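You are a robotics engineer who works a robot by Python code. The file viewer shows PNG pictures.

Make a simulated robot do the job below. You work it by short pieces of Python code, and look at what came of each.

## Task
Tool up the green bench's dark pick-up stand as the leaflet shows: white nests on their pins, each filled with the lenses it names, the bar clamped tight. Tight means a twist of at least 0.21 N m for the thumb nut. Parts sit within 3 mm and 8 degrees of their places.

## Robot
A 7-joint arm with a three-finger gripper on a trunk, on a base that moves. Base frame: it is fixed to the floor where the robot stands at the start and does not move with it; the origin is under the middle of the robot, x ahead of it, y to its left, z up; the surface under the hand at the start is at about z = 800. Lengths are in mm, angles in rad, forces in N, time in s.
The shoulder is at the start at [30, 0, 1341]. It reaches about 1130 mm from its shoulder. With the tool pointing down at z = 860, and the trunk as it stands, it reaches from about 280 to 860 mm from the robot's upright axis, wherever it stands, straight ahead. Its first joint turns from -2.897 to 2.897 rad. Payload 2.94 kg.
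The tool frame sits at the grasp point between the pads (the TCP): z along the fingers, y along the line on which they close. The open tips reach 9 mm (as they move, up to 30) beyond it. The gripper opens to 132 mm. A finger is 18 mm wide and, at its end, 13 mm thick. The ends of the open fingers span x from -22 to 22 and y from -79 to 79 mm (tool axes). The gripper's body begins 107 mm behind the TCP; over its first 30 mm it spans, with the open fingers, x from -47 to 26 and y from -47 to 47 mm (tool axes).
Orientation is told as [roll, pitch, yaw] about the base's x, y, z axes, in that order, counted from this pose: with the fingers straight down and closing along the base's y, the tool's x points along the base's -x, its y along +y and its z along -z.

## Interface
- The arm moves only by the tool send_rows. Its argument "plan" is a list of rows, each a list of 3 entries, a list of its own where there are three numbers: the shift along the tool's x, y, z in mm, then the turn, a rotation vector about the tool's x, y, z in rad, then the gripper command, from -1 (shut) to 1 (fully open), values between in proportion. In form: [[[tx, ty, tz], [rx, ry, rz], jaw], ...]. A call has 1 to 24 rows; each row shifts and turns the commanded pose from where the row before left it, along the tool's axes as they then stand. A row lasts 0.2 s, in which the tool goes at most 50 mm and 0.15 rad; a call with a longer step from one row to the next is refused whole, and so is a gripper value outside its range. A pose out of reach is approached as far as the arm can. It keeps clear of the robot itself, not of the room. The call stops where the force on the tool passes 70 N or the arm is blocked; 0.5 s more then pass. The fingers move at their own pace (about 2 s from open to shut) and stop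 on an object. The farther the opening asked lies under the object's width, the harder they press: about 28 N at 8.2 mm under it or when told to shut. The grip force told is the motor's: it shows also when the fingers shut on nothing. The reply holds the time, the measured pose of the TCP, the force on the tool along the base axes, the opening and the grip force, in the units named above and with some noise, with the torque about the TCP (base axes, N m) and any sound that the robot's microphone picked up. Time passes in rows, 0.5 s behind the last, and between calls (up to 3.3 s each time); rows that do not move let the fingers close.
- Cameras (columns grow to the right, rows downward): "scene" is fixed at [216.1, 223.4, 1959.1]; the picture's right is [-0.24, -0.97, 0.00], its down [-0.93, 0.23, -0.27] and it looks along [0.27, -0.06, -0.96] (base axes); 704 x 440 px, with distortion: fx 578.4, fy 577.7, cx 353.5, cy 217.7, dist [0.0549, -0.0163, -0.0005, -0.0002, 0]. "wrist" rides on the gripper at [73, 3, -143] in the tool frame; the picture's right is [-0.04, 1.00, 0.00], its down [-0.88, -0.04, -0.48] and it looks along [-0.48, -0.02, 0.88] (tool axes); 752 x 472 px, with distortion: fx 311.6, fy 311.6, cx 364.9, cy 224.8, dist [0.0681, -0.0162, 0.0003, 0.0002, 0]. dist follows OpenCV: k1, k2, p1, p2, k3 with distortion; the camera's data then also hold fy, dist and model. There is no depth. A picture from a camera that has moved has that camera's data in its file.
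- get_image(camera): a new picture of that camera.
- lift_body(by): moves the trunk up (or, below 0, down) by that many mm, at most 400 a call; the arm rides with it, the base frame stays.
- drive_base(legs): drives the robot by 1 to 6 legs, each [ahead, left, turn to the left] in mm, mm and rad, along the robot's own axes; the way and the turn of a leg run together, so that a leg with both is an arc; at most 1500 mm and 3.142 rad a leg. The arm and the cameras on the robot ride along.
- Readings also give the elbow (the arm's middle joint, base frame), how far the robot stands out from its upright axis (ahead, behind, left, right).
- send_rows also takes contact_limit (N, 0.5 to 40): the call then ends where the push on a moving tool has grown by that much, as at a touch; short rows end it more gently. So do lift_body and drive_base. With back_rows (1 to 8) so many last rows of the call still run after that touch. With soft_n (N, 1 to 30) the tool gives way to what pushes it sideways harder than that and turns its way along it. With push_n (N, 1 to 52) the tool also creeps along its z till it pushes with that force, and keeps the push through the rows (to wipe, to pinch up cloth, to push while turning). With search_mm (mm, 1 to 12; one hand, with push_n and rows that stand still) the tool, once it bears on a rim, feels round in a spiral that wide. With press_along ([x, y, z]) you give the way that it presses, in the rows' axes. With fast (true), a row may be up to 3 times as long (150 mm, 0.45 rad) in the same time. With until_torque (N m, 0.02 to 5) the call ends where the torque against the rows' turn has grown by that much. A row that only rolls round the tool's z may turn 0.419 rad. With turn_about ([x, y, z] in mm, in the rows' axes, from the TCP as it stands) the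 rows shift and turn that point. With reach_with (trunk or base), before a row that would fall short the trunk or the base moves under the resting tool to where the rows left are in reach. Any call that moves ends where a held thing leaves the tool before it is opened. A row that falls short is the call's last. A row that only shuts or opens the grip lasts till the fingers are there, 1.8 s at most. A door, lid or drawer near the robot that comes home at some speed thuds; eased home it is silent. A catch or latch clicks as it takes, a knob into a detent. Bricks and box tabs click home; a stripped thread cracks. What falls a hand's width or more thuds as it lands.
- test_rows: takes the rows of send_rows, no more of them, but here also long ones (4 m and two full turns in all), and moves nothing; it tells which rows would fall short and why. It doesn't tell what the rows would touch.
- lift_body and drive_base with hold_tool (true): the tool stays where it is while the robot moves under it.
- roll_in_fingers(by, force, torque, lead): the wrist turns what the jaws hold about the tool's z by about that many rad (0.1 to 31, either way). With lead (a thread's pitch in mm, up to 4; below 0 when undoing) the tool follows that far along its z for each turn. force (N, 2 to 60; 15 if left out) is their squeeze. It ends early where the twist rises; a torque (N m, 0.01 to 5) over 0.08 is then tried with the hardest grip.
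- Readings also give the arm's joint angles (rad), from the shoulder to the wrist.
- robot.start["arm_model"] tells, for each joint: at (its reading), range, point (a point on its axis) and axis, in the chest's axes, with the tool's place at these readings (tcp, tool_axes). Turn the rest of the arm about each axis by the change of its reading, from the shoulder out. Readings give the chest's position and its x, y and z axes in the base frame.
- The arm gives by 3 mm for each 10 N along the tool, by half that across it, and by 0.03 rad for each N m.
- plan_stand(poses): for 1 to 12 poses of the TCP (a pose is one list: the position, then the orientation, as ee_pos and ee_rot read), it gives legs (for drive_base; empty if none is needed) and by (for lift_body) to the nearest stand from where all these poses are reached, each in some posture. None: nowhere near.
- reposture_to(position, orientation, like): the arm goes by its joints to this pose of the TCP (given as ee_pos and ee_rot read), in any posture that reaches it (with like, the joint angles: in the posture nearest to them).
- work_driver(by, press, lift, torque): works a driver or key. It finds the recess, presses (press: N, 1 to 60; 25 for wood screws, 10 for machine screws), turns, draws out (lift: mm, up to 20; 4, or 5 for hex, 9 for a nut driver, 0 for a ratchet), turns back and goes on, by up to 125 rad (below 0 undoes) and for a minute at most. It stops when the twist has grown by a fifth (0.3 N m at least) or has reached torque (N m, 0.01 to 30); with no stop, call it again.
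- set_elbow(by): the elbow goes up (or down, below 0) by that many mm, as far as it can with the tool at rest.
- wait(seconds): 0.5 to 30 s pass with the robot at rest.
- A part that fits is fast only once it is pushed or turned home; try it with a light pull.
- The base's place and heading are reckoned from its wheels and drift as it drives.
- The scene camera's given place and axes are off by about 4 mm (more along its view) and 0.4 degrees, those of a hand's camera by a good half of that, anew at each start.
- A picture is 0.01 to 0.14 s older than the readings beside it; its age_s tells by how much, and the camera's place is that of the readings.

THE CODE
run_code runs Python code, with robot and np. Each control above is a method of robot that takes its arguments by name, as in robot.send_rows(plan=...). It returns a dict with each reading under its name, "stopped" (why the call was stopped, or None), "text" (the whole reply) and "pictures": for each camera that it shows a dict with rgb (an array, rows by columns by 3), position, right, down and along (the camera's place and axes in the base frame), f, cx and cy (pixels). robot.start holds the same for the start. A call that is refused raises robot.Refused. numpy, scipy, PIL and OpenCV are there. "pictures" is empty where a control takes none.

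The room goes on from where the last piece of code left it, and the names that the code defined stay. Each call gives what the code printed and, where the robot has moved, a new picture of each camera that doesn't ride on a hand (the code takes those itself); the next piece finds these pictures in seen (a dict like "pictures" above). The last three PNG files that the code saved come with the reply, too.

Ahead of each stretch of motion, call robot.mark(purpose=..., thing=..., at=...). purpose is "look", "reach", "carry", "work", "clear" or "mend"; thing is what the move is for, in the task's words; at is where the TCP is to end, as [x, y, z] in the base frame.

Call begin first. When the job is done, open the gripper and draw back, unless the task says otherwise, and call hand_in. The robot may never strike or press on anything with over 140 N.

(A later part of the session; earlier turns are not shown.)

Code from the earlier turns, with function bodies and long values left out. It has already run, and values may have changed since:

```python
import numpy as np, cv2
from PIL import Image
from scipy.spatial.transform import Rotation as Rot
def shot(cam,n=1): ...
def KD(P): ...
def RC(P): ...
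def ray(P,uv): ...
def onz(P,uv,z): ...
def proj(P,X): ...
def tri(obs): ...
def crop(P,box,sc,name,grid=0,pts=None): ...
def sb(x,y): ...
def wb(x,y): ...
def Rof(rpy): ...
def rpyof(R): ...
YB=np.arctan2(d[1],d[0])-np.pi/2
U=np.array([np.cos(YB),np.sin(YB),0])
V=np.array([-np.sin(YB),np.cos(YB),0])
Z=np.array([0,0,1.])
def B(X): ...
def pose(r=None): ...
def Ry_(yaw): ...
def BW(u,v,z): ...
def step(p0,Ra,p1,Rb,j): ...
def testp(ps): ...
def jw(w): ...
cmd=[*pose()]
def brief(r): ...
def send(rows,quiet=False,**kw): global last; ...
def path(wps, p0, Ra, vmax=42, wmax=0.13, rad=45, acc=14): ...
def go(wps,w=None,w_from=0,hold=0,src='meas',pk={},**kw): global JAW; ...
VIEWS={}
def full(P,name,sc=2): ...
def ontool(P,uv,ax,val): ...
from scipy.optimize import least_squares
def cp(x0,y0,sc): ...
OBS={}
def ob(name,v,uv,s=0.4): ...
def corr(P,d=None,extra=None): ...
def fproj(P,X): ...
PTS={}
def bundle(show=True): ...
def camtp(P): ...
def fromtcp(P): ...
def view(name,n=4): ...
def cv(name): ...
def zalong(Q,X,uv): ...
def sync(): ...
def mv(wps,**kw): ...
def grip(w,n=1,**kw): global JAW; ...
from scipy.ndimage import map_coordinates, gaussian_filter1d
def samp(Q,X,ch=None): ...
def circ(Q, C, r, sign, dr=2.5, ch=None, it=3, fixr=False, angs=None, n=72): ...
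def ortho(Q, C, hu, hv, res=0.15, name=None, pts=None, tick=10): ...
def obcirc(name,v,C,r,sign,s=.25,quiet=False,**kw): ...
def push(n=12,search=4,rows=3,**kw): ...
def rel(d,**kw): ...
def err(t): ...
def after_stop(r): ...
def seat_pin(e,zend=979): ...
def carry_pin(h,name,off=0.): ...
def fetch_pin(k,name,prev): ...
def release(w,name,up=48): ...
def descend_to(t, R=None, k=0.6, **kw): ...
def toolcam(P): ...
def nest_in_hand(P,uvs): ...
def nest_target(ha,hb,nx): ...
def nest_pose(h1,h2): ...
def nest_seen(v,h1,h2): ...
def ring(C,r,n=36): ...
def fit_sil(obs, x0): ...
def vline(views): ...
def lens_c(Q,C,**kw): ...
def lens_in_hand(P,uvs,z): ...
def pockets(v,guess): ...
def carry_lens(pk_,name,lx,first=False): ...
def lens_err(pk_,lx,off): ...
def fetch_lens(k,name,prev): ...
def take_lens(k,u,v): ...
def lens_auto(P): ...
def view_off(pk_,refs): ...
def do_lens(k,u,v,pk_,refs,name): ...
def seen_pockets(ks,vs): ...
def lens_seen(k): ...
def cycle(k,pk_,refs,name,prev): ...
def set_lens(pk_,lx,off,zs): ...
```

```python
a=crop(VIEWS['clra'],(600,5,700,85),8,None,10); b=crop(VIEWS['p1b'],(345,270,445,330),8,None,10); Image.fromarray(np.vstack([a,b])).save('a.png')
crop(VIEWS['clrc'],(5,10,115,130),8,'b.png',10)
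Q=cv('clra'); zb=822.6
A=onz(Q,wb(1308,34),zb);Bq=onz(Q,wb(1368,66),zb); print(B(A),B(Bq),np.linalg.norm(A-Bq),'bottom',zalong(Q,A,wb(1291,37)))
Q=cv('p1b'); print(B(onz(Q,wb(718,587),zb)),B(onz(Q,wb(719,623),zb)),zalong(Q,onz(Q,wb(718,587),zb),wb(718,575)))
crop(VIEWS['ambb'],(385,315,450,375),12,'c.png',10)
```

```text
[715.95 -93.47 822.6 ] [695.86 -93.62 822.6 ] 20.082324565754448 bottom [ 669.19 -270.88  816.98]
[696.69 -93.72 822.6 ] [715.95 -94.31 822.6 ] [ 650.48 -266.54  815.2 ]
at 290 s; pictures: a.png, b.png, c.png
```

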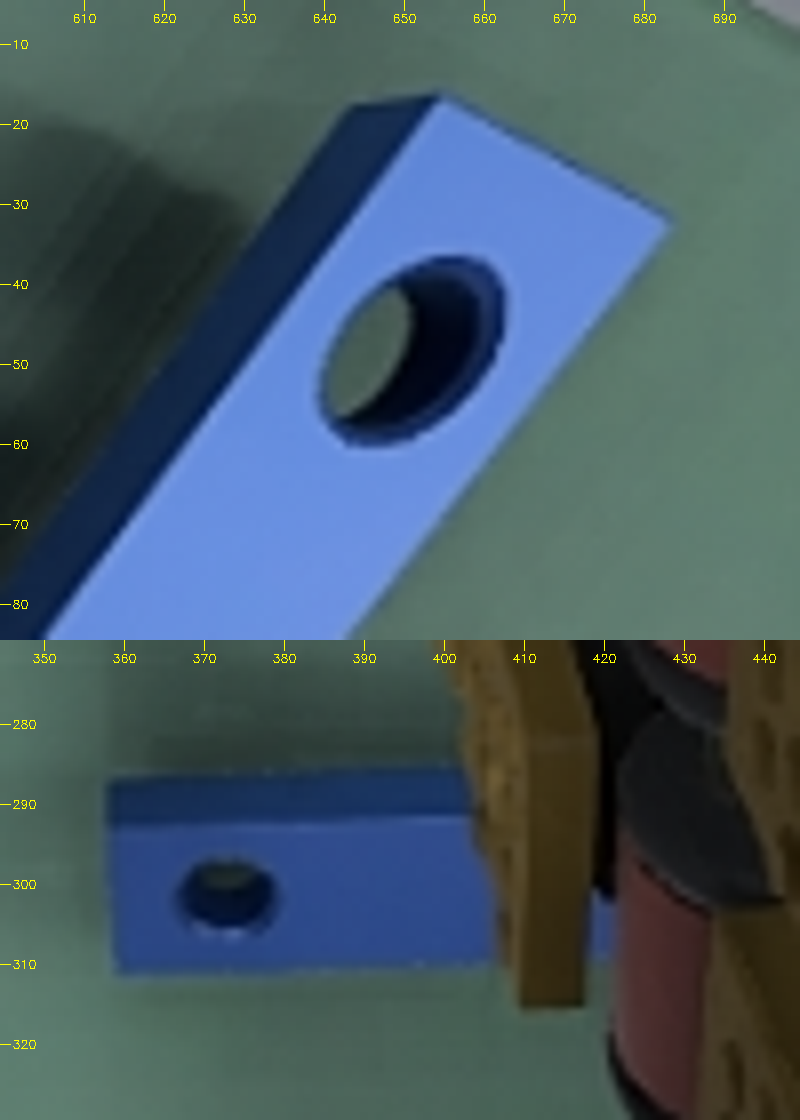

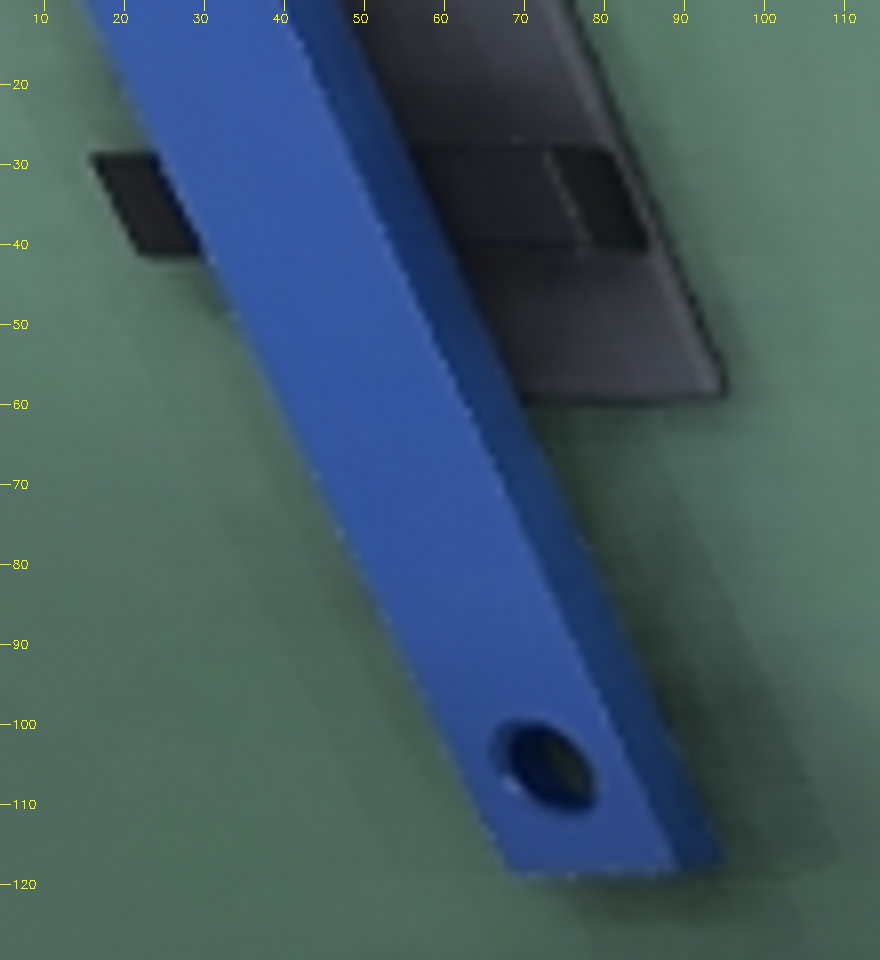

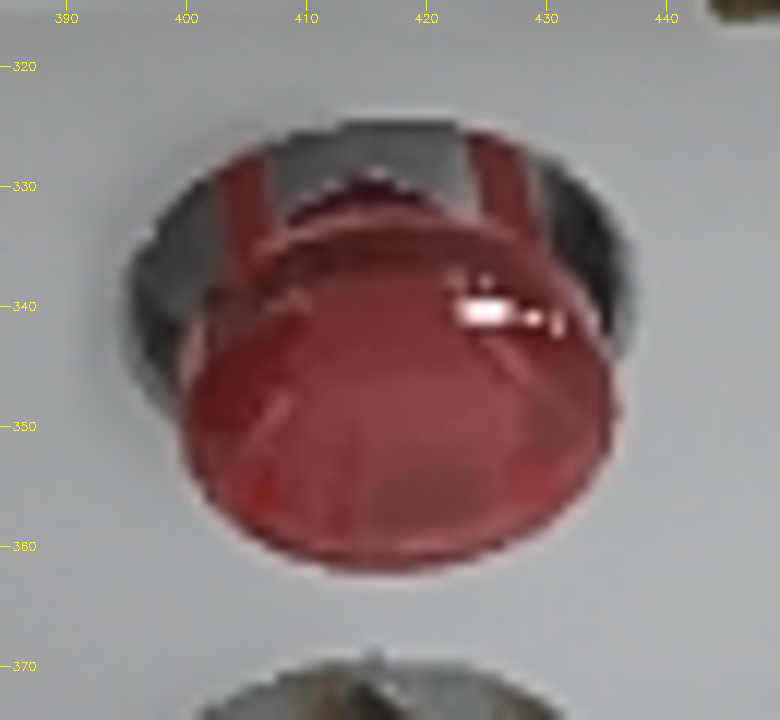

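```python
ob('barR','clra',cp(600,5,8)(413,351),.3); ob('barR','p1b',cp(345,270,8)(229,895-640),.3); ob('barL','clrc',cp(5,10,8)(544,767),.3)
Q=cv('rP3a'); obcirc('postR','rP3a',PTS['postR'],10,-1,dr=1.5,s=.5); del OBS['postR']['rP3a']
bundle(['bar','stud','post','nut'])
bc=(PTS['barL']+PTS['barR'])/2; d=PTS['barL']-PTS['barR']; ybar=np.arctan2(d[1],d[0]); print(B(bc),ybar,np.linalg.norm(d))
p=release(35,'red lens')
robot.mark(purpose='reach',thing='bar',at=[*bc[:2],847])
r=mv([(p+[0,0,38],None),(BW(600,120,1030),Ry_(ybar)),([*bc[:2],960],None),([*bc[:2],880],None)],hold=2,pk=dict(acc=10,rad=45))
P=view('bara'); full(P,'a.png')
S2=shot('scene',10); crop(S2,(215,170,455,275),6,'b.png',10)
```

```text
postR rP3a [446.73 131.6  973.47] 8.65 64
scene [ 3.68 -0.92 -0.99] [-5.81  2.87 -3.73] wrist [ 1.44 -1.18 -0.88] [-2.72 -2.09 -0.43] sd [0.29 1.03 1.9 ] [1.11 0.79 0.76] tipz 6.6
amba rms 0.28 worst trayc1 0.35 [ 0.3 -0.3 -0.2  0.3  0.5 -0.1]
ambb rms 0.10 worst trayc2 0.1 [ 0.1  0.1 -0.  -0.1  0.1 -0. ]
ambc rms 0.60 worst trayc1 0.83 [ 0.4 -0.   0.3  0.4  1.3 -0.4]
ambd rms 0.14 worst postL 0.17 [ 0. -0.  0.  0.  0. -0.]
clra rms 0.06 worst clrh1 0.08 [-0.4 -0.8  0.   0.7 -0.7 -0. ]
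clrc rms 0.32 worst nutL 0.45 [-0.3  0.1  0.1 -0.4 -0.4 -0.1]
h1a rms 0.31 worst clrlab 0.64 [-0.5 -0.1  0.2 -0.6 -0.9  0.3]
h1b rms 0.04 worst h2 0.06 [ 0.1 -0.  -0.1  0.1 -0.   0. ]
h1e rms 0.06 worst h3 0.08 [-0.6  0.4 -0.1 -0.5 -0.8 -0.1]
h2a rms 0.04 worst h5 0.06 [-0.1  0.3 -0.2 -0.4 -0.4 -0.2]
h3a rms 0.11 worst h6 0.14 [ 0.1 -0.2 -0.3  0.2 -0.3  0. ]
h4a rms 0.12 worst h6 0.16 [ 0.6 -0.3  0.3  0.3  0.8  0.2]
h5a rms 0.09 worst h6 0.09 [ 0.4  0.4  0.1 -0.5  0.5 -0. ]
h6a rms 0.10 worst postR 0.12 [-0.2 -0.2 -0.   0.2 -0.2  0. ]
p1a rms 0.31 worst redc3 0.55 [ 0.1 -0.3  0.1  0.5 -0.6  0.1]
p1b rms 0.31 worst redc2 0.68 [-0.  -0.1 -0.5  0.4  0.4 -0. ]
p2a rms 0.03 worst pin2 0.03 [-0.1 -0.2 -0.   0.2 -0.1 -0. ]
reda rms 0.33 worst redc2 0.79 [-0.1  0.4  0.2 -0.3 -0.8 -0.2]
redc rms 0.14 worst h3 0.23 [ 0.3 -0.   0.2  0.1  0.2  0.5]
s0 rms 0.30 worst standFL 0.9 
w0 rms 0.28 worst standcorner 1.25 [ 0.2  0.5 -0.2 -1.1  1.7 -0. ]
nutR [398.9  -77.54 814.24] B [405.56  25.58 814.24] sd [0.58 0.63 2.89]
nutL [640.97 209.34 814.95] B [567.45 364.24 814.95] sd [0.44 0.45 2.26]
barR [ 662.19 -257.57  822.61] B [705.75 -82.22 822.61] sd [0.46 0.4  2.2 ]
barL [750.98  86.16 822.03] B [704.97 272.79 822.03] sd [0.55 0.42 2.24]
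studL [552.6  359.3  989.07] B [444.11 487.06 989.07] sd [0.56 0.54 2.38]
studR [464.22  14.6  990.36] B [445.52 131.22 990.36] sd [0.33 0.32 2.21]
postR [464.3   14.55 973.48] B [445.62 131.19 973.48] sd [0.33 0.32 2.27]
postL [552.85 359.6  971.84] B [444.27 487.41 971.84] sd [0.6  0.54 2.49]
[705.36  95.29 822.32] 1.3179936725604515 355.0112368471868
t 294.8 pos [711.6 -82.7 877.9] B [709.45  99.46 877.9 ] rot [0.002, -0.007, 1.323] F [-0.1, 0.3, 0.3] T [0.0, 0.0, 0.02] w 35.2 ff 0.1 stop None
    ['mean force: [-0.03, -0.06, -0.11]', "joints allow a turn about the tool's z of: [4.363, -1.571]"]
at 295 s; pictures: scene, a.png, b.png
```

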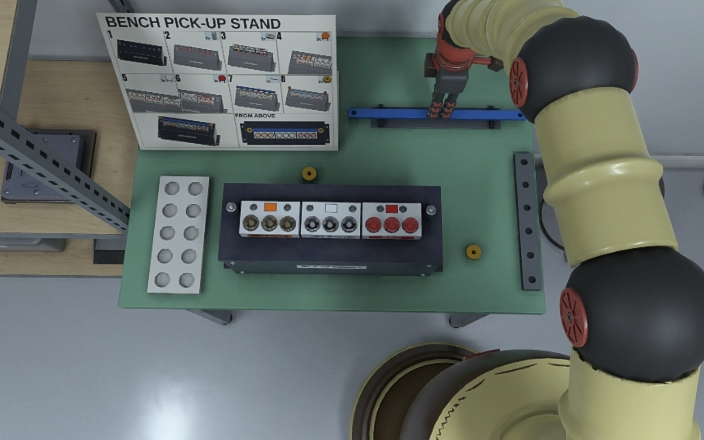

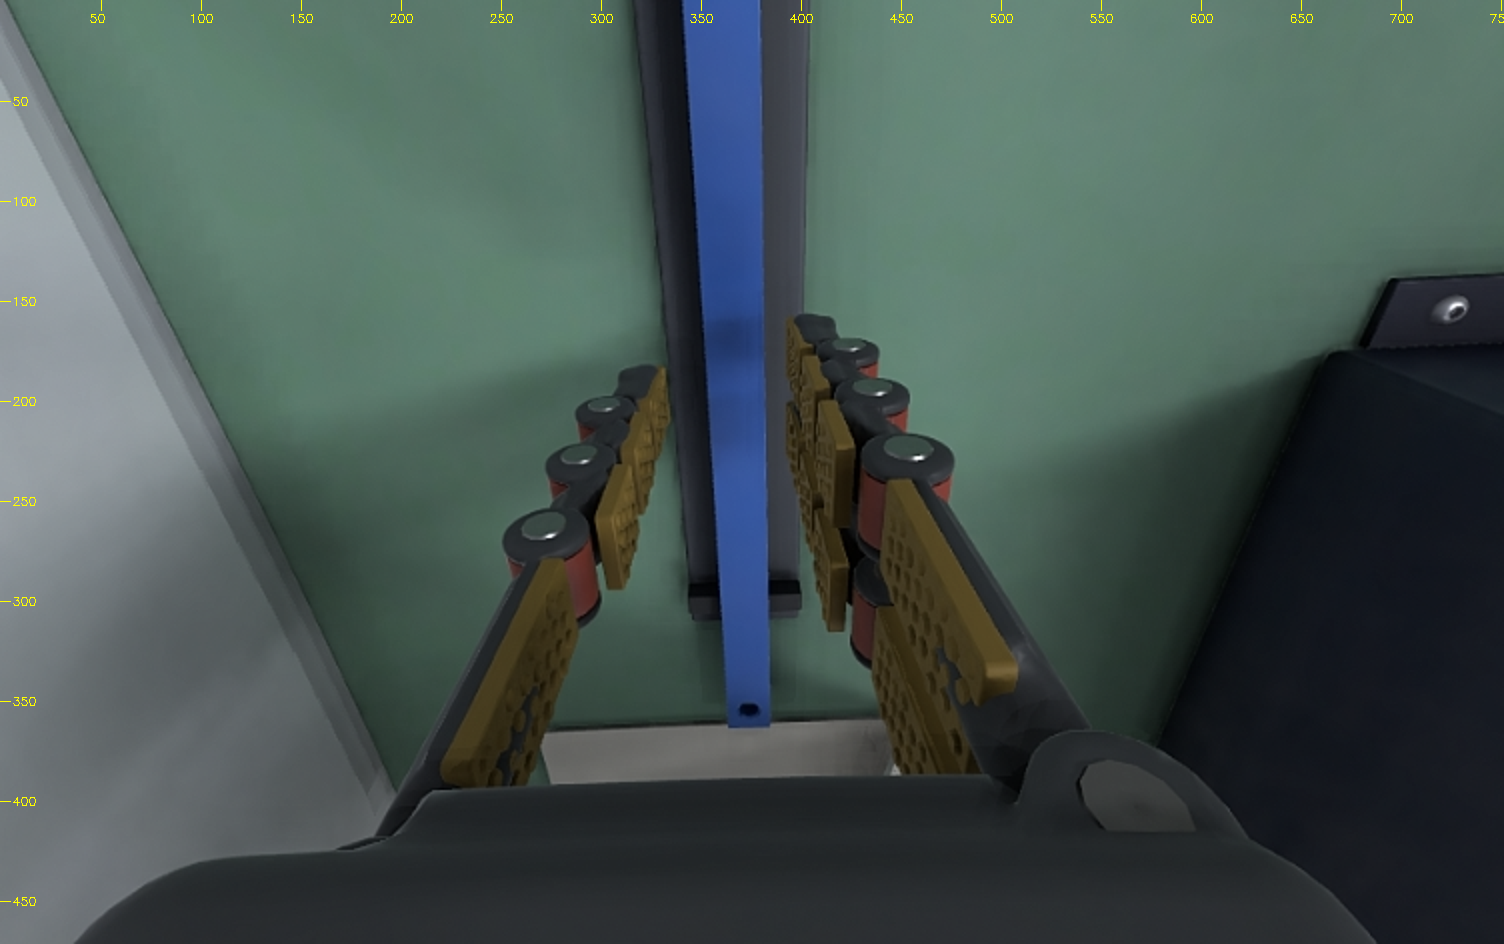

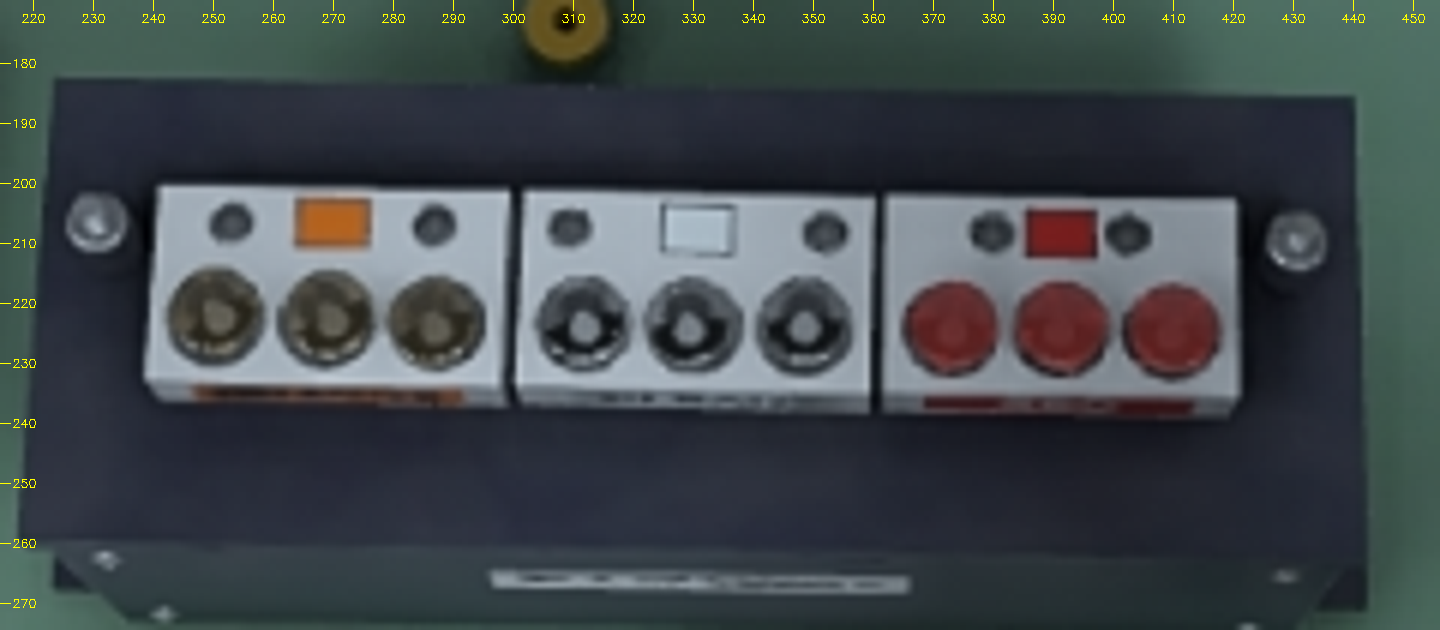

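```python
def bar_edges(Q,z,rows):
    L=[];R_=[]
    g=Q['rgb'].astype(float); bl=g[...,2]-(g[...,0]+g[...,1])/2
    for y in rows:
        s=bl[y-1:y+2,300:430].mean(0); th=(np.percentile(s,90)+np.percentile(s,20))/2; i=np.where(s>th)[0]; a,b=i[0],i[-1]
        xa=300+a-1+(th-s[a-1])/(s[a]-s[a-1]); xb=300+b+(s[b]-th)/(s[b]-s[b+1])
        L.append(B(onz(Q,(xa,y),z)));R_.append(B(onz(Q,(xb,y),z)))
    L=np.array(L);R_=np.array(R_); M=(L+R_)/2; k=np.polyfit(M[:,1],M[:,0],1)
    print('width',(L[:,0]-R_[:,0]).mean().round(2),'slope',k[0].round(4),'res',np.std(np.polyval(k,M[:,1])-M[:,0]).round(2)); return k
Q=corr(VIEWS['bara']); k=bar_edges(Q,822.3,list(range(10,280,15))+[330,340]); hl=B(onz(Q,wb(749,709),822.3)); print(np.polyval(k,95.3),hl)
t=BW(np.polyval(k,95.3),95.3,847)
r=descend_to(t,Rof([0,0.003,YB+np.pi/2-k[0]-0.003]),k=.75,hold=1,pk=dict(acc=7),contact_limit=5); after_stop(r)
```

```text
width 20.28 slope -0.0039 res 0.05
706.4708419000908 [705.56 271.74 822.3 ]
t 296.6 pos [706.1 -86.1 848.9] B [704.99  94.78 848.9 ] rot [0.0, -0.007, 1.323] F [-0.2, -0.5, -0.4] T [0.01, -0.03, -0.01] w 35.2 ff 0.0 stop None
    ["joints allow a turn about the tool's z of: [4.363, -1.571]"]
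at 297 s; pictures: scene
```

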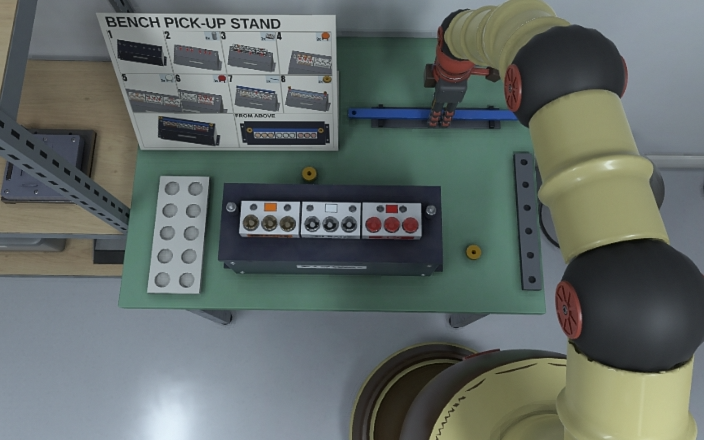

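```python
r=mv([(cmd[0]-1.8*Z+0.5*U,None)],w=8,hold=4)
P=view('barb'); crop(P,(290,130,450,400),4,'a.png',10); Q=corr(P); k=bar_edges(Q,822.3,list(range(10,150,15))+[240,260,280,330,340]); print(np.polyval(k,95.3))
```

```text
t 297.6 pos [706.3 -86.6 847.5] B [705.31  94.35 847.5 ] rot [0.002, 0.001, 1.323] F [0.4, -0.5, 0.7] T [-0.13, -0.03, -0.05] w 20.2 ff 28.0 stop None
    ['mean force: [-0.18, 0.16, 0.31]', "joints allow a turn about the tool's z of: [4.363, -1.571]"]
width 20.09 slope -0.0061 res 0.03
704.9735321820077
at 298 s; pictures: scene, a.png
```

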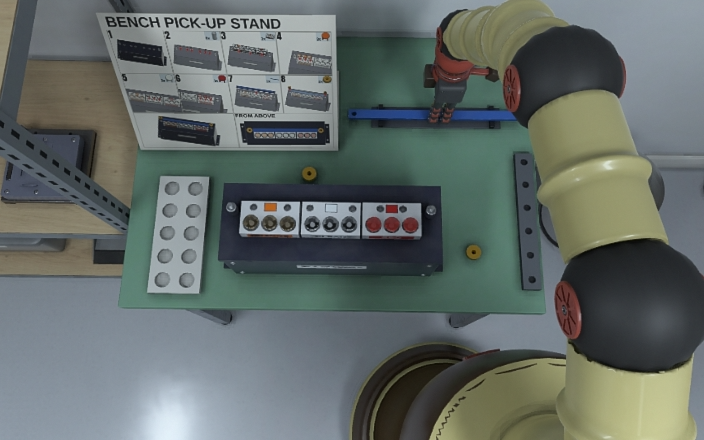

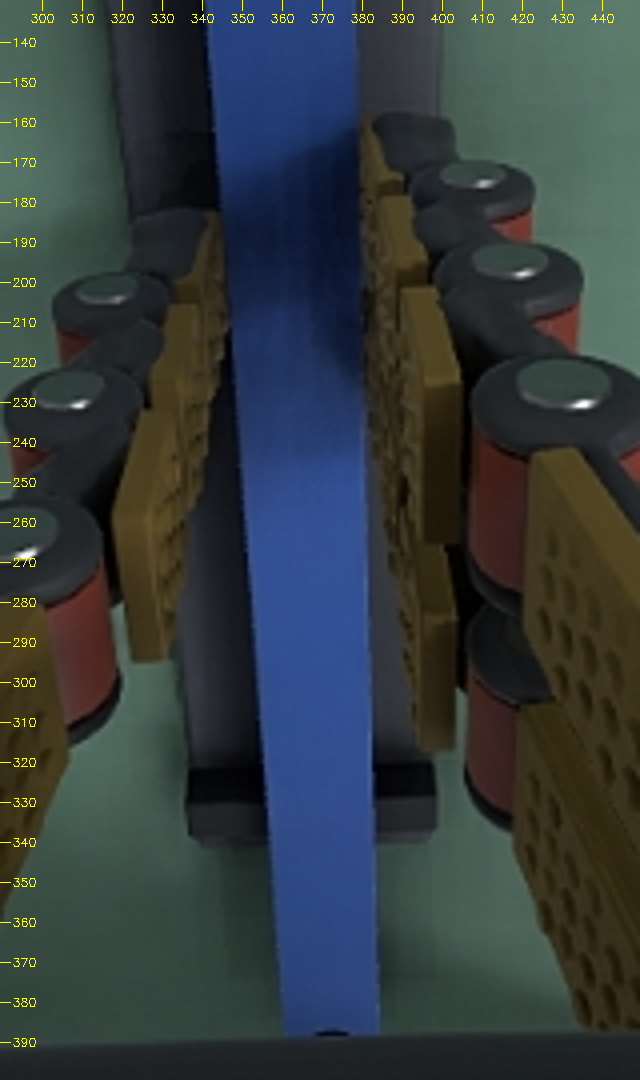

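```python
print('hole near edge',B(onz(Q,(372.6,387.3),822.3)))
sm=(PTS['postL']+PTS['postR'])/2+0.2*U; t=sm+0.3*U-0.4*V; print(B(t))
robot.mark(purpose='carry',thing='bar',at=[*t[:2],1012.5])
p=cmd[0].copy(); eb=cmd[0]-pose()[0]; print('cmd-meas',B(eb))
Rb=Rot.from_rotvec([0,0,-0.002]).as_matrix()@cmd[1]
r=mv([(p+[0,0,40],None)],pk=dict(acc=6,vmax=15))
P=view('barc'); k=bar_edges(corr(P),pose()[0][2]-25.2,list(range(10,150,15))+[240,260,280,330,340])
if r['width']>19.5:
    r=mv([(p+[0,0,150]-10*U,None),(BW(560,140,1062),Rb),(t*[1,1,0]+[0,0,1064]+eb*[1,1,0]*.7,None),([*(t+eb*.7)[:2],1031],None)],hold=2,pk=dict(acc=8,vmax=36,rad=45))
    P=view('bard'); full(P,'a.png'); S3=shot('scene',8); crop(S3,(205,170,455,250),6,'b.png',10)
```

```text
hole near edge [703.73 266.71 822.3 ]
[445.45 308.9  972.66]
cmd-meas [-1.41 -2.18 -0.2 ]
t 299.0 pos [706.5 -88.  886.7] B [705.85  93.05 886.7 ] rot [0.002, 0.001, 1.323] F [-0.2, 1.0, -0.6] T [0.01, 0.01, 0.02] w 20.2 ff 28.1 stop None
    ["joints allow a turn about the tool's z of: [4.363, -1.571]"]
width 20.13 slope -0.0062 res 0.05
t 303.7 pos [ 508.3  185.2 1033.2] B [ 445.15  307.42 1033.2 ] rot [-0.001, 0.0, 1.314] F [0.2, 0.1, -1.8] T [0.0, -0.03, -0.05] w 20.2 ff 28.0 stop None
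    ['mean force: [-0.26, 0.21, -1.63]', "joints allow a turn about the tool's z of: [3.84, -1.92]"]
at 304 s; pictures: scene, a.png, b.png
```

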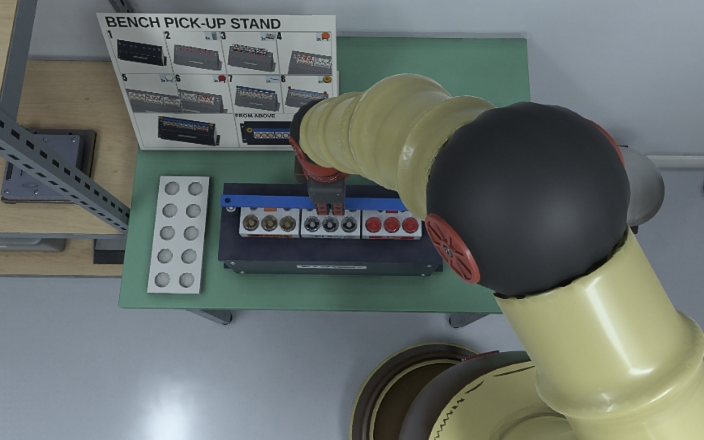

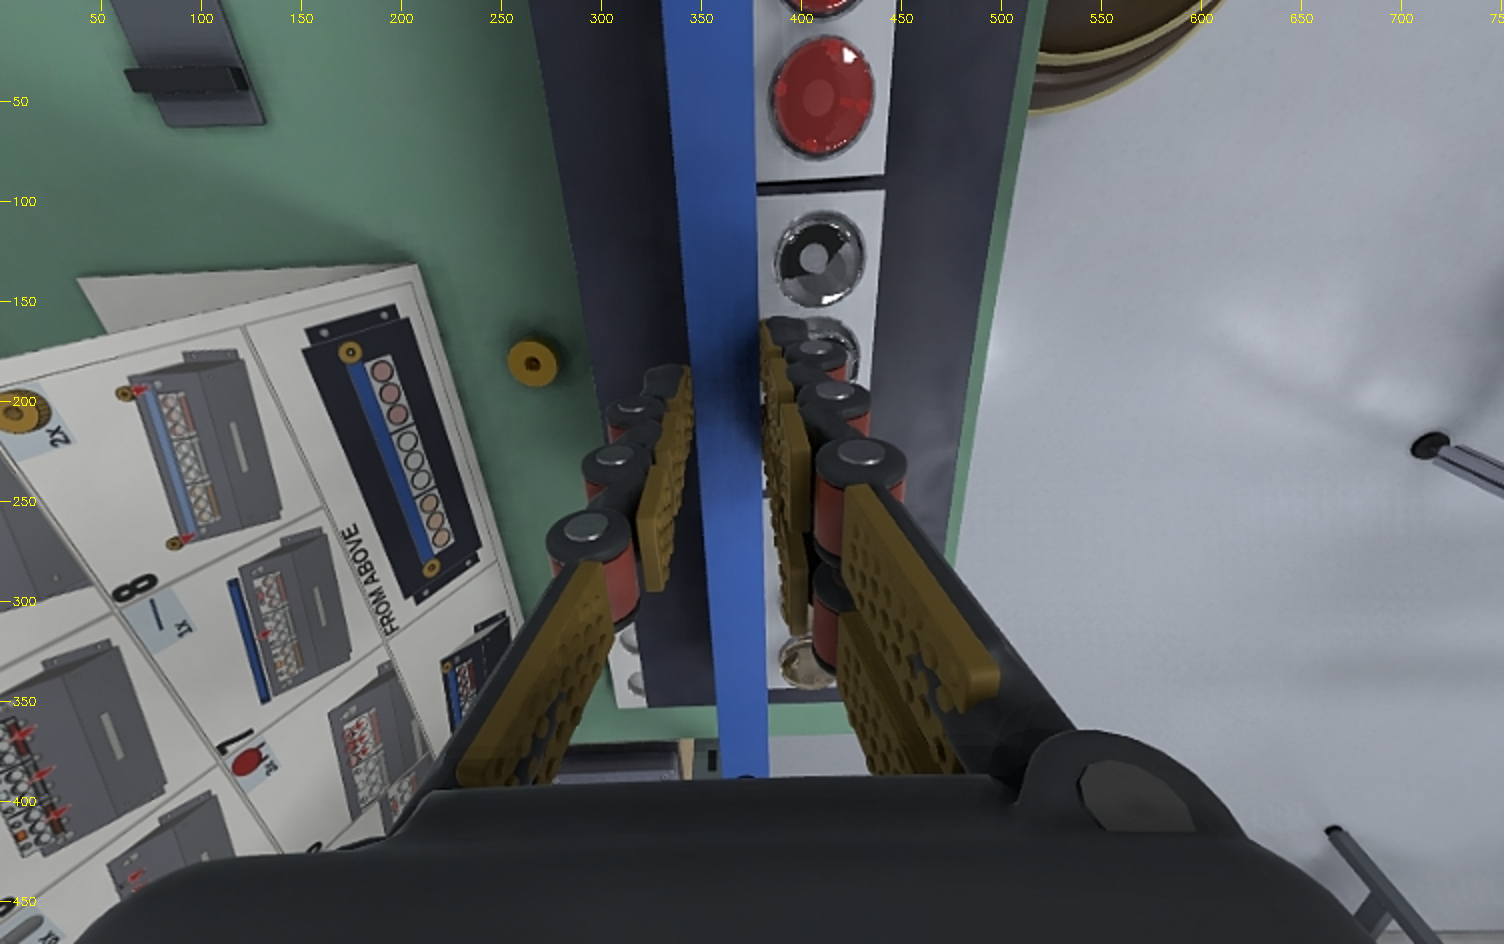

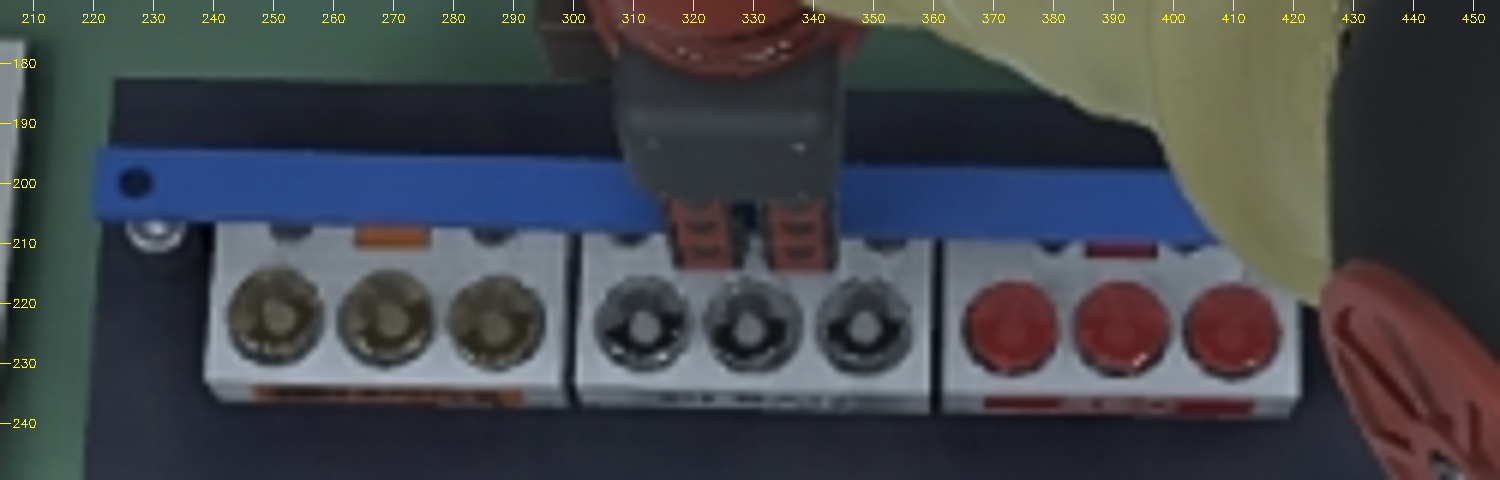

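```python
def edge_line(Q,z,u0,vs,ch,w=5):
    us=[]
    for v in vs:
        uu=np.arange(u0-w,u0+w,.05); X=np.array([BW(uu_,v+dv,z) for dv in(-1,0,1) for uu_ in uu]).reshape(3,-1,3); I=samp(Q,X,ch).mean(0); G=np.abs(gaussian_filter1d(I,8,order=1,mode='nearest')); us.append(uu[G.argmax()])
    o=least_squares(lambda x:x[0]*(np.array(vs)-309.3)+x[1]-np.array(us),[0,u0],loss='cauchy',f_scale=.2); return o.x
def bar_state(v,S=None):
    P=VIEWS[v]; Q=corr(P); zb=P['tp'][2]-25.2
    kb=bar_edges(Q,zb,list(range(10,150,15))+[240,260,280,330,340,360,375]); ub=np.polyval(kb,309.3)
    eb_=edge_line(Q,950.2,497,list(range(220,330,8)),[-.5,1,-.5]); ef=edge_line(Q,950.2,353.5,list(range(230,410,8)),[-.5,1,-.5])
    print('bar',np.round(kb[0],4),round(ub,2),'back',np.round(eb_,4).tolist(),'front',np.round(ef,4).tolist())
    if S is not None:
        Qs=corr(S); C,rr,n=circ(Qs,BW(445,486,zb),5,1,dr=3,ch=[0,0,1]); print('left hole (scene)',B(C),rr,n)
        print('bar scene',edge_line(Qs,zb,455,list(range(350,480,8))+list(range(200,280,8)),[-.5,-.5,1],4).round(4).tolist())
bar_state('bard',S3)
Qs=corr(S2); 
for k in('postL','postR'): print(k,B(circ(Qs,PTS[k]*[1,1,0]+[0,0,973.4],9.5,-1,dr=2.5)[0]))
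print('stand edges scene',edge_line(Qs,950.2,497,list(range(125,500,8)),[-.5,1,-.5]).round(4).tolist())
for v in('redc','clrc','ambc'):
    Q=corr(VIEWS[v]); v0=B(VIEWS[v]['tp'])[1]; print(v,edge_line(Q,950.2,497,list(np.arange(v0-85,v0-10,5)),[-.5,1,-.5]).round(4).tolist())
print('rp1',B(circ(corr(VIEWS['bard']),PTS['rP1'],14,1,dr=1.5)[0]))
```

```text
width 20.22 slope 0.0028 res 0.04
bar 0.0028 444.93 back [-0.0046, 497.6063] front [-0.0036, 353.2683]
left hole (scene) [ 445.36  486.2  1008.  ] 4.4270126754753445 63
bar scene [0.0022, 455.4297]
postL [443.96 486.86 973.4 ]
postR [445.28 131.75 973.4 ]
stand edges scene [-0.0039, 497.7693]
redc [-0.0038, 498.4792]
clrc [-0.0031, 497.3141]
ambc [-0.0024, 498.5426]
rp1 [415.16 233.65 973.3 ]
at 304 s; pictures: none, as the robot has not moved
```

```python
r=mv([(cmd[0]-0.3*U+0.6*V-5.5*Z,Rot.from_rotvec([0,0,0.0066]).as_matrix()@cmd[1])],hold=2)
P=view('bare'); S4=shot('scene',8); bar_state('bare',S4)
```

```text
t 304.4 pos [ 508.4  185.1 1028. ] B [ 445.27  307.35 1028.  ] rot [0.001, 0.001, 1.323] F [-0.4, -0.4, -3.0] T [0.01, -0.01, 0.0] w 20.2 ff 27.6 stop None
    ['mean force: [-0.13, 0.04, -1.81]', "joints allow a turn about the tool's z of: [3.84, -1.92]"]
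width 20.23 slope -0.0062 res 0.04
bar -0.0062 444.98 back [-0.0048, 498.6099] front [-0.0038, 353.96]
left hole (scene) [ 442.67  486.16 1002.8 ] 5.006566045112554 50
bar scene [-0.009, 454.2977]
at 304 s; pictures: scene
```

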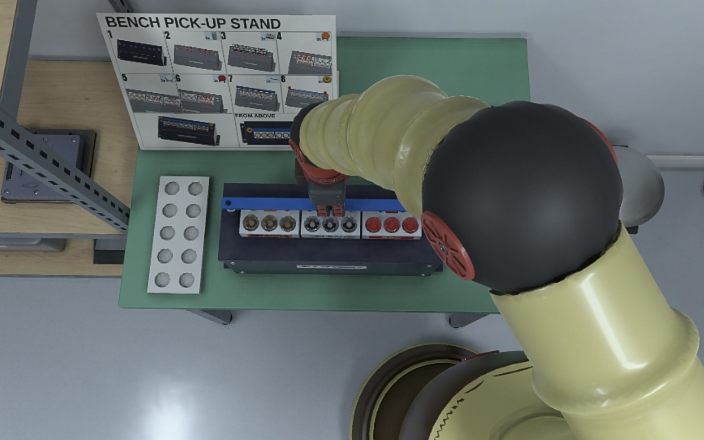

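```python
r=mv([(cmd[0]+0.5*U+0.5*V-9*Z,None)],hold=2,pk=dict(vmax=2,acc=2),contact_limit=3); after_stop(r)
P=view('barf'); S5=shot('scene',8); bar_state('barf',S5); crop(S5,(205,170,455,250),6,'b.png',10); crop(P,(290,130,450,400),4,'a.png',10)
```

```text
t 305.9 pos [ 507.2  186.2 1021.8] B [ 443.84  308.11 1021.8 ] rot [-0.001, -0.001, 1.321] F [1.1, 0.4, -0.6] T [0.09, -0.07, -0.02] w 20.2 ff 27.9 stop stopped in row 5: the force on the tool changed by as much as was asked; the commanded pose now lies on the row's line, as far along as the tool got
    ["joints allow a turn about the tool's z of: [3.84, -1.92]", "stopped in row 5: the force on the tool changed by as much as was asked; the commanded pose now lies on the row's line, as far along as the tool got"]
width 20.2 slope -0.0043 res 0.04
bar -0.0043 443.6 back [-0.0028, 497.9328] front [-0.0035, 353.8344]
left hole (scene) [441.87 486.77 996.6 ] 4.495337154166664 55
bar scene [-0.0009, 453.5739]
at 306 s; pictures: scene, b.png, a.png
```

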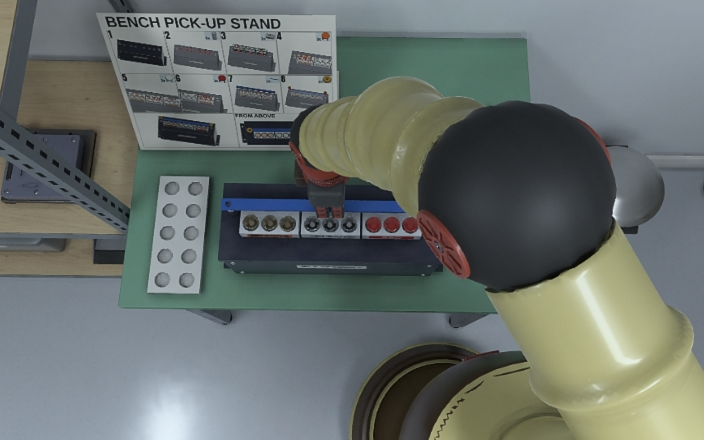

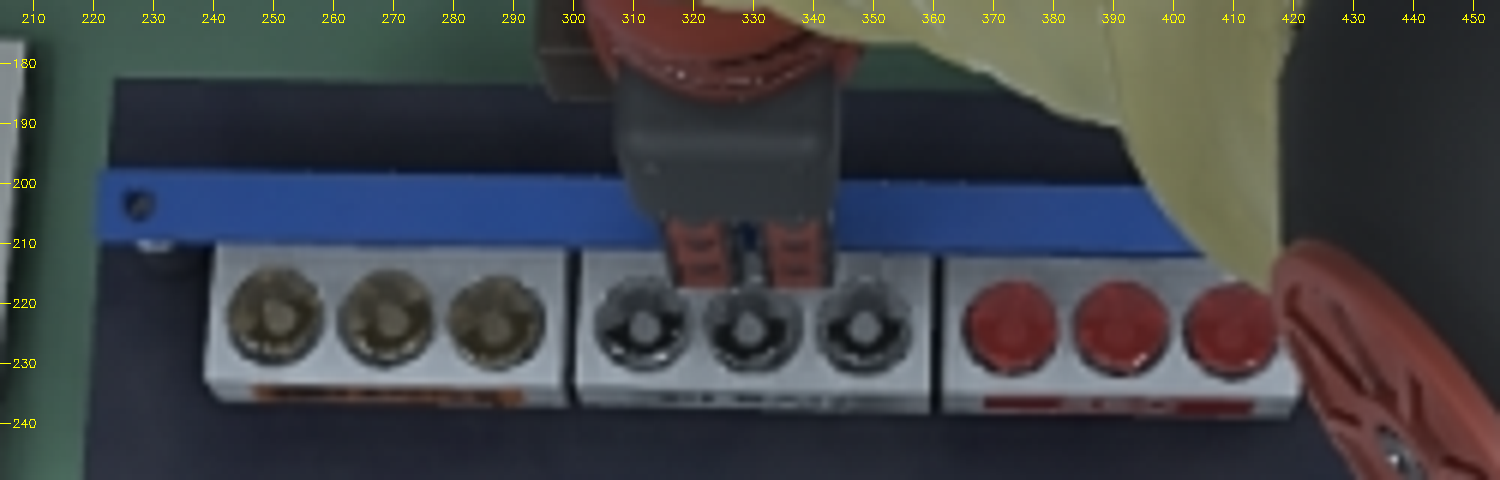

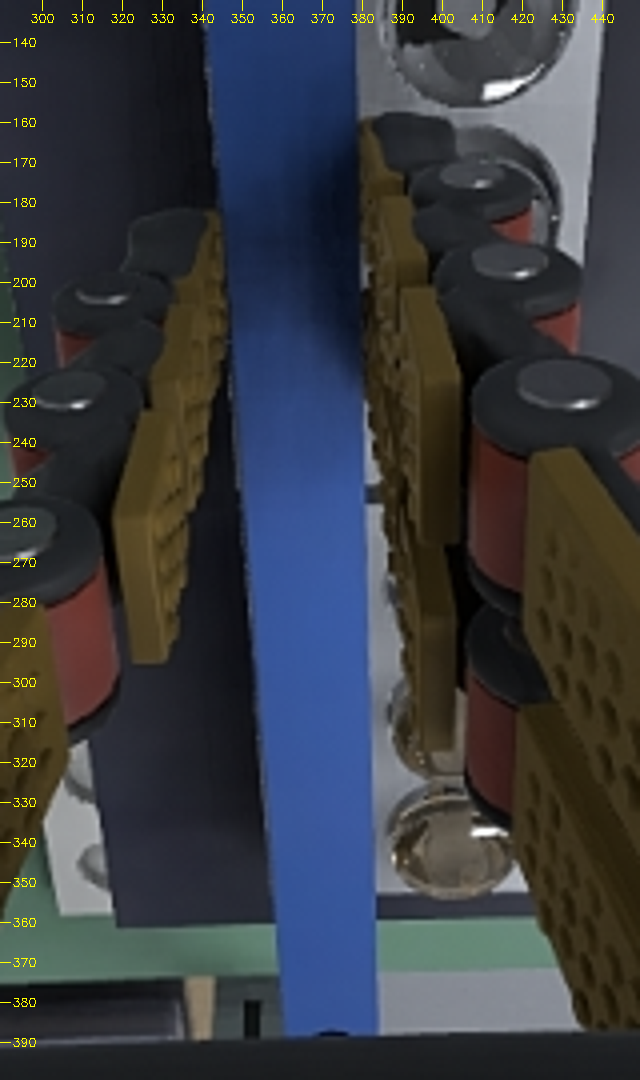

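```python
r=mv([(cmd[0]+1.3*U-0.5*Z,None)],hold=1)
r=mv([(cmd[0]-4.5*Z,None)],hold=2,pk=dict(vmax=1.5,acc=1.5),contact_limit=4); after_stop(r)
P=view('barg'); S6=shot('scene',8); bar_state('barg',S6); crop(S6,(205,170,455,250),6,'b.png',10); crop(P,(290,130,450,400),4,'a.png',10)
```

```text
t 306.4 pos [ 508.5  185.7 1021.7] B [ 445.22  307.95 1021.7 ] rot [0.001, 0.001, 1.321] F [-1.6, 0.6, -1.0] T [0.02, 0.01, -0.02] w 20.2 ff 27.8 stop None
    ["joints allow a turn about the tool's z of: [3.84, -1.92]"]
t 307.6 pos [ 508.6  185.4 1018.6] B [ 445.39  307.69 1018.6 ] rot [-0.001, 0.003, 1.319] F [-1.0, 0.2, -1.6] T [0.01, 0.0, -0.09] w 20.2 ff 28.6 stop None
    ['mean force: [-0.41, -0.06, -1.89]', "joints allow a turn about the tool's z of: [3.84, -1.92]"]
width 20.22 slope -0.0022 res 0.04
bar -0.0022 445.16 back [-0.001, 498.0748] front [0.0005, 353.3698]
left hole (scene) [443.47 486.38 993.4 ] 5.314065347351503 59
bar scene [-0.0044, 455.4437]
at 308 s; pictures: scene, b.png, a.png
```

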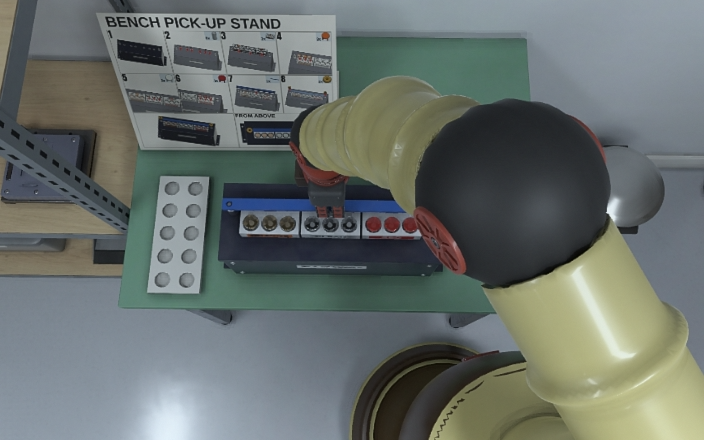

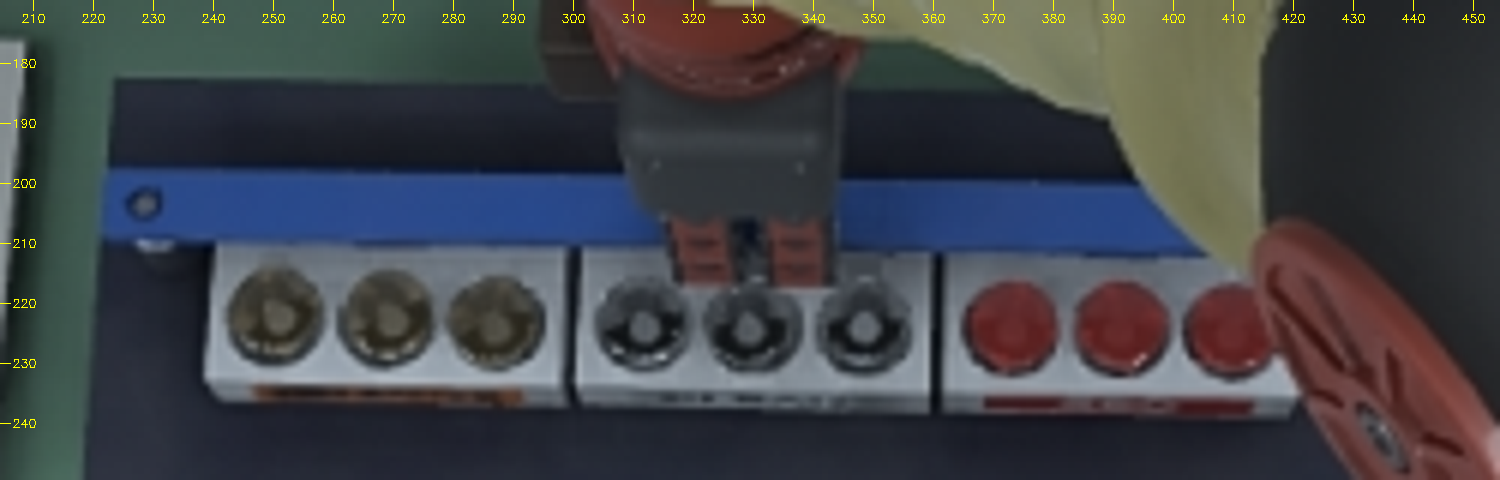

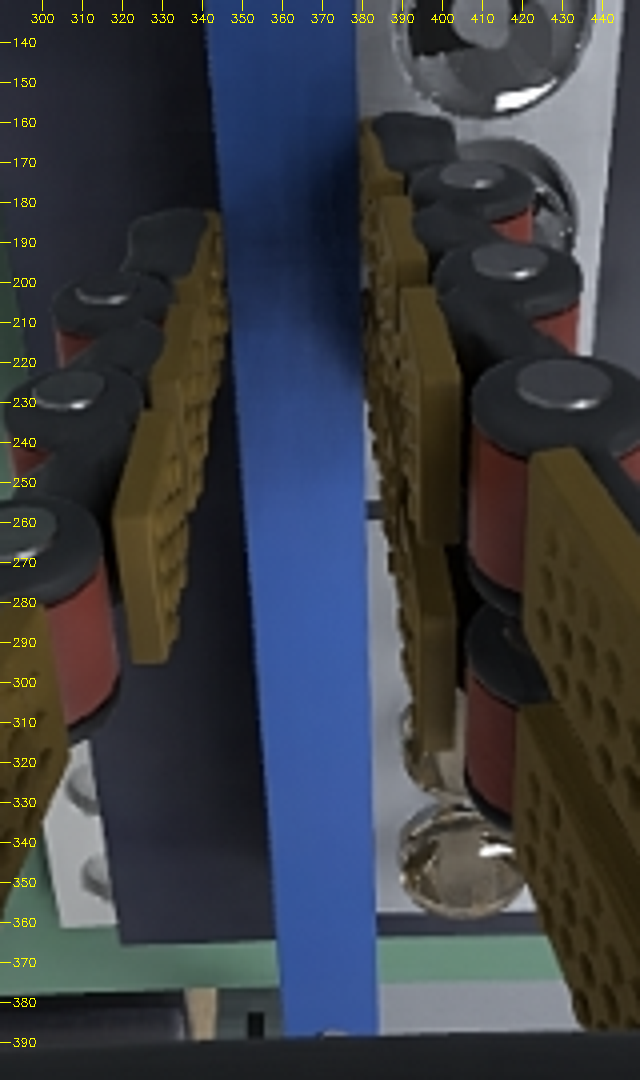

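```python
r=mv([(cmd[0]-5.3*Z,None)],hold=2,pk=dict(vmax=1.5,acc=1.5),contact_limit=3); after_stop(r)
if r['ee_pos'][2]<1016 and abs(r['wrist_torque'][0])<.15:
    robot.mark(purpose='clear',thing='bar',at=[*cmd[0][:2],1045])
    rows=[[[0,0,0],[0,0,0],jw(w)] for w in(17,20.5,28)]; JAW=jw(28); r=send(rows)
P=view('barh'); S7=shot('scene',8); crop(S7,(205,170,455,250),6,'b.png',10); crop(P,(290,20,470,400),3,'a.png',10)
```

```text
t 309.0 pos [ 509.6  185.8 1012.3] B [ 446.26  308.33 1012.3 ] rot [0.002, 0.001, 1.324] F [0.8, 0.3, -1.8] T [-0.02, -0.05, 0.0] w 20.2 ff 27.7 stop None
    ['mean force: [-0.13, -0.16, -1.67]', "joints allow a turn about the tool's z of: [3.84, -1.92]"]
t 310.4 pos [ 508.1  184.5 1011.4] B [ 445.14  306.69 1011.4 ] rot [0.001, 0.0, 1.319] F [-0.7, -0.2, -1.2] T [0.02, 0.03, 0.02] w 27.7 ff 0.2 stop None
    ['mean force: [0.01, 0.13, -0.49]', "joints allow a turn about the tool's z of: [3.84, -1.92]"]
at 310 s; pictures: scene, b.png, a.png
```

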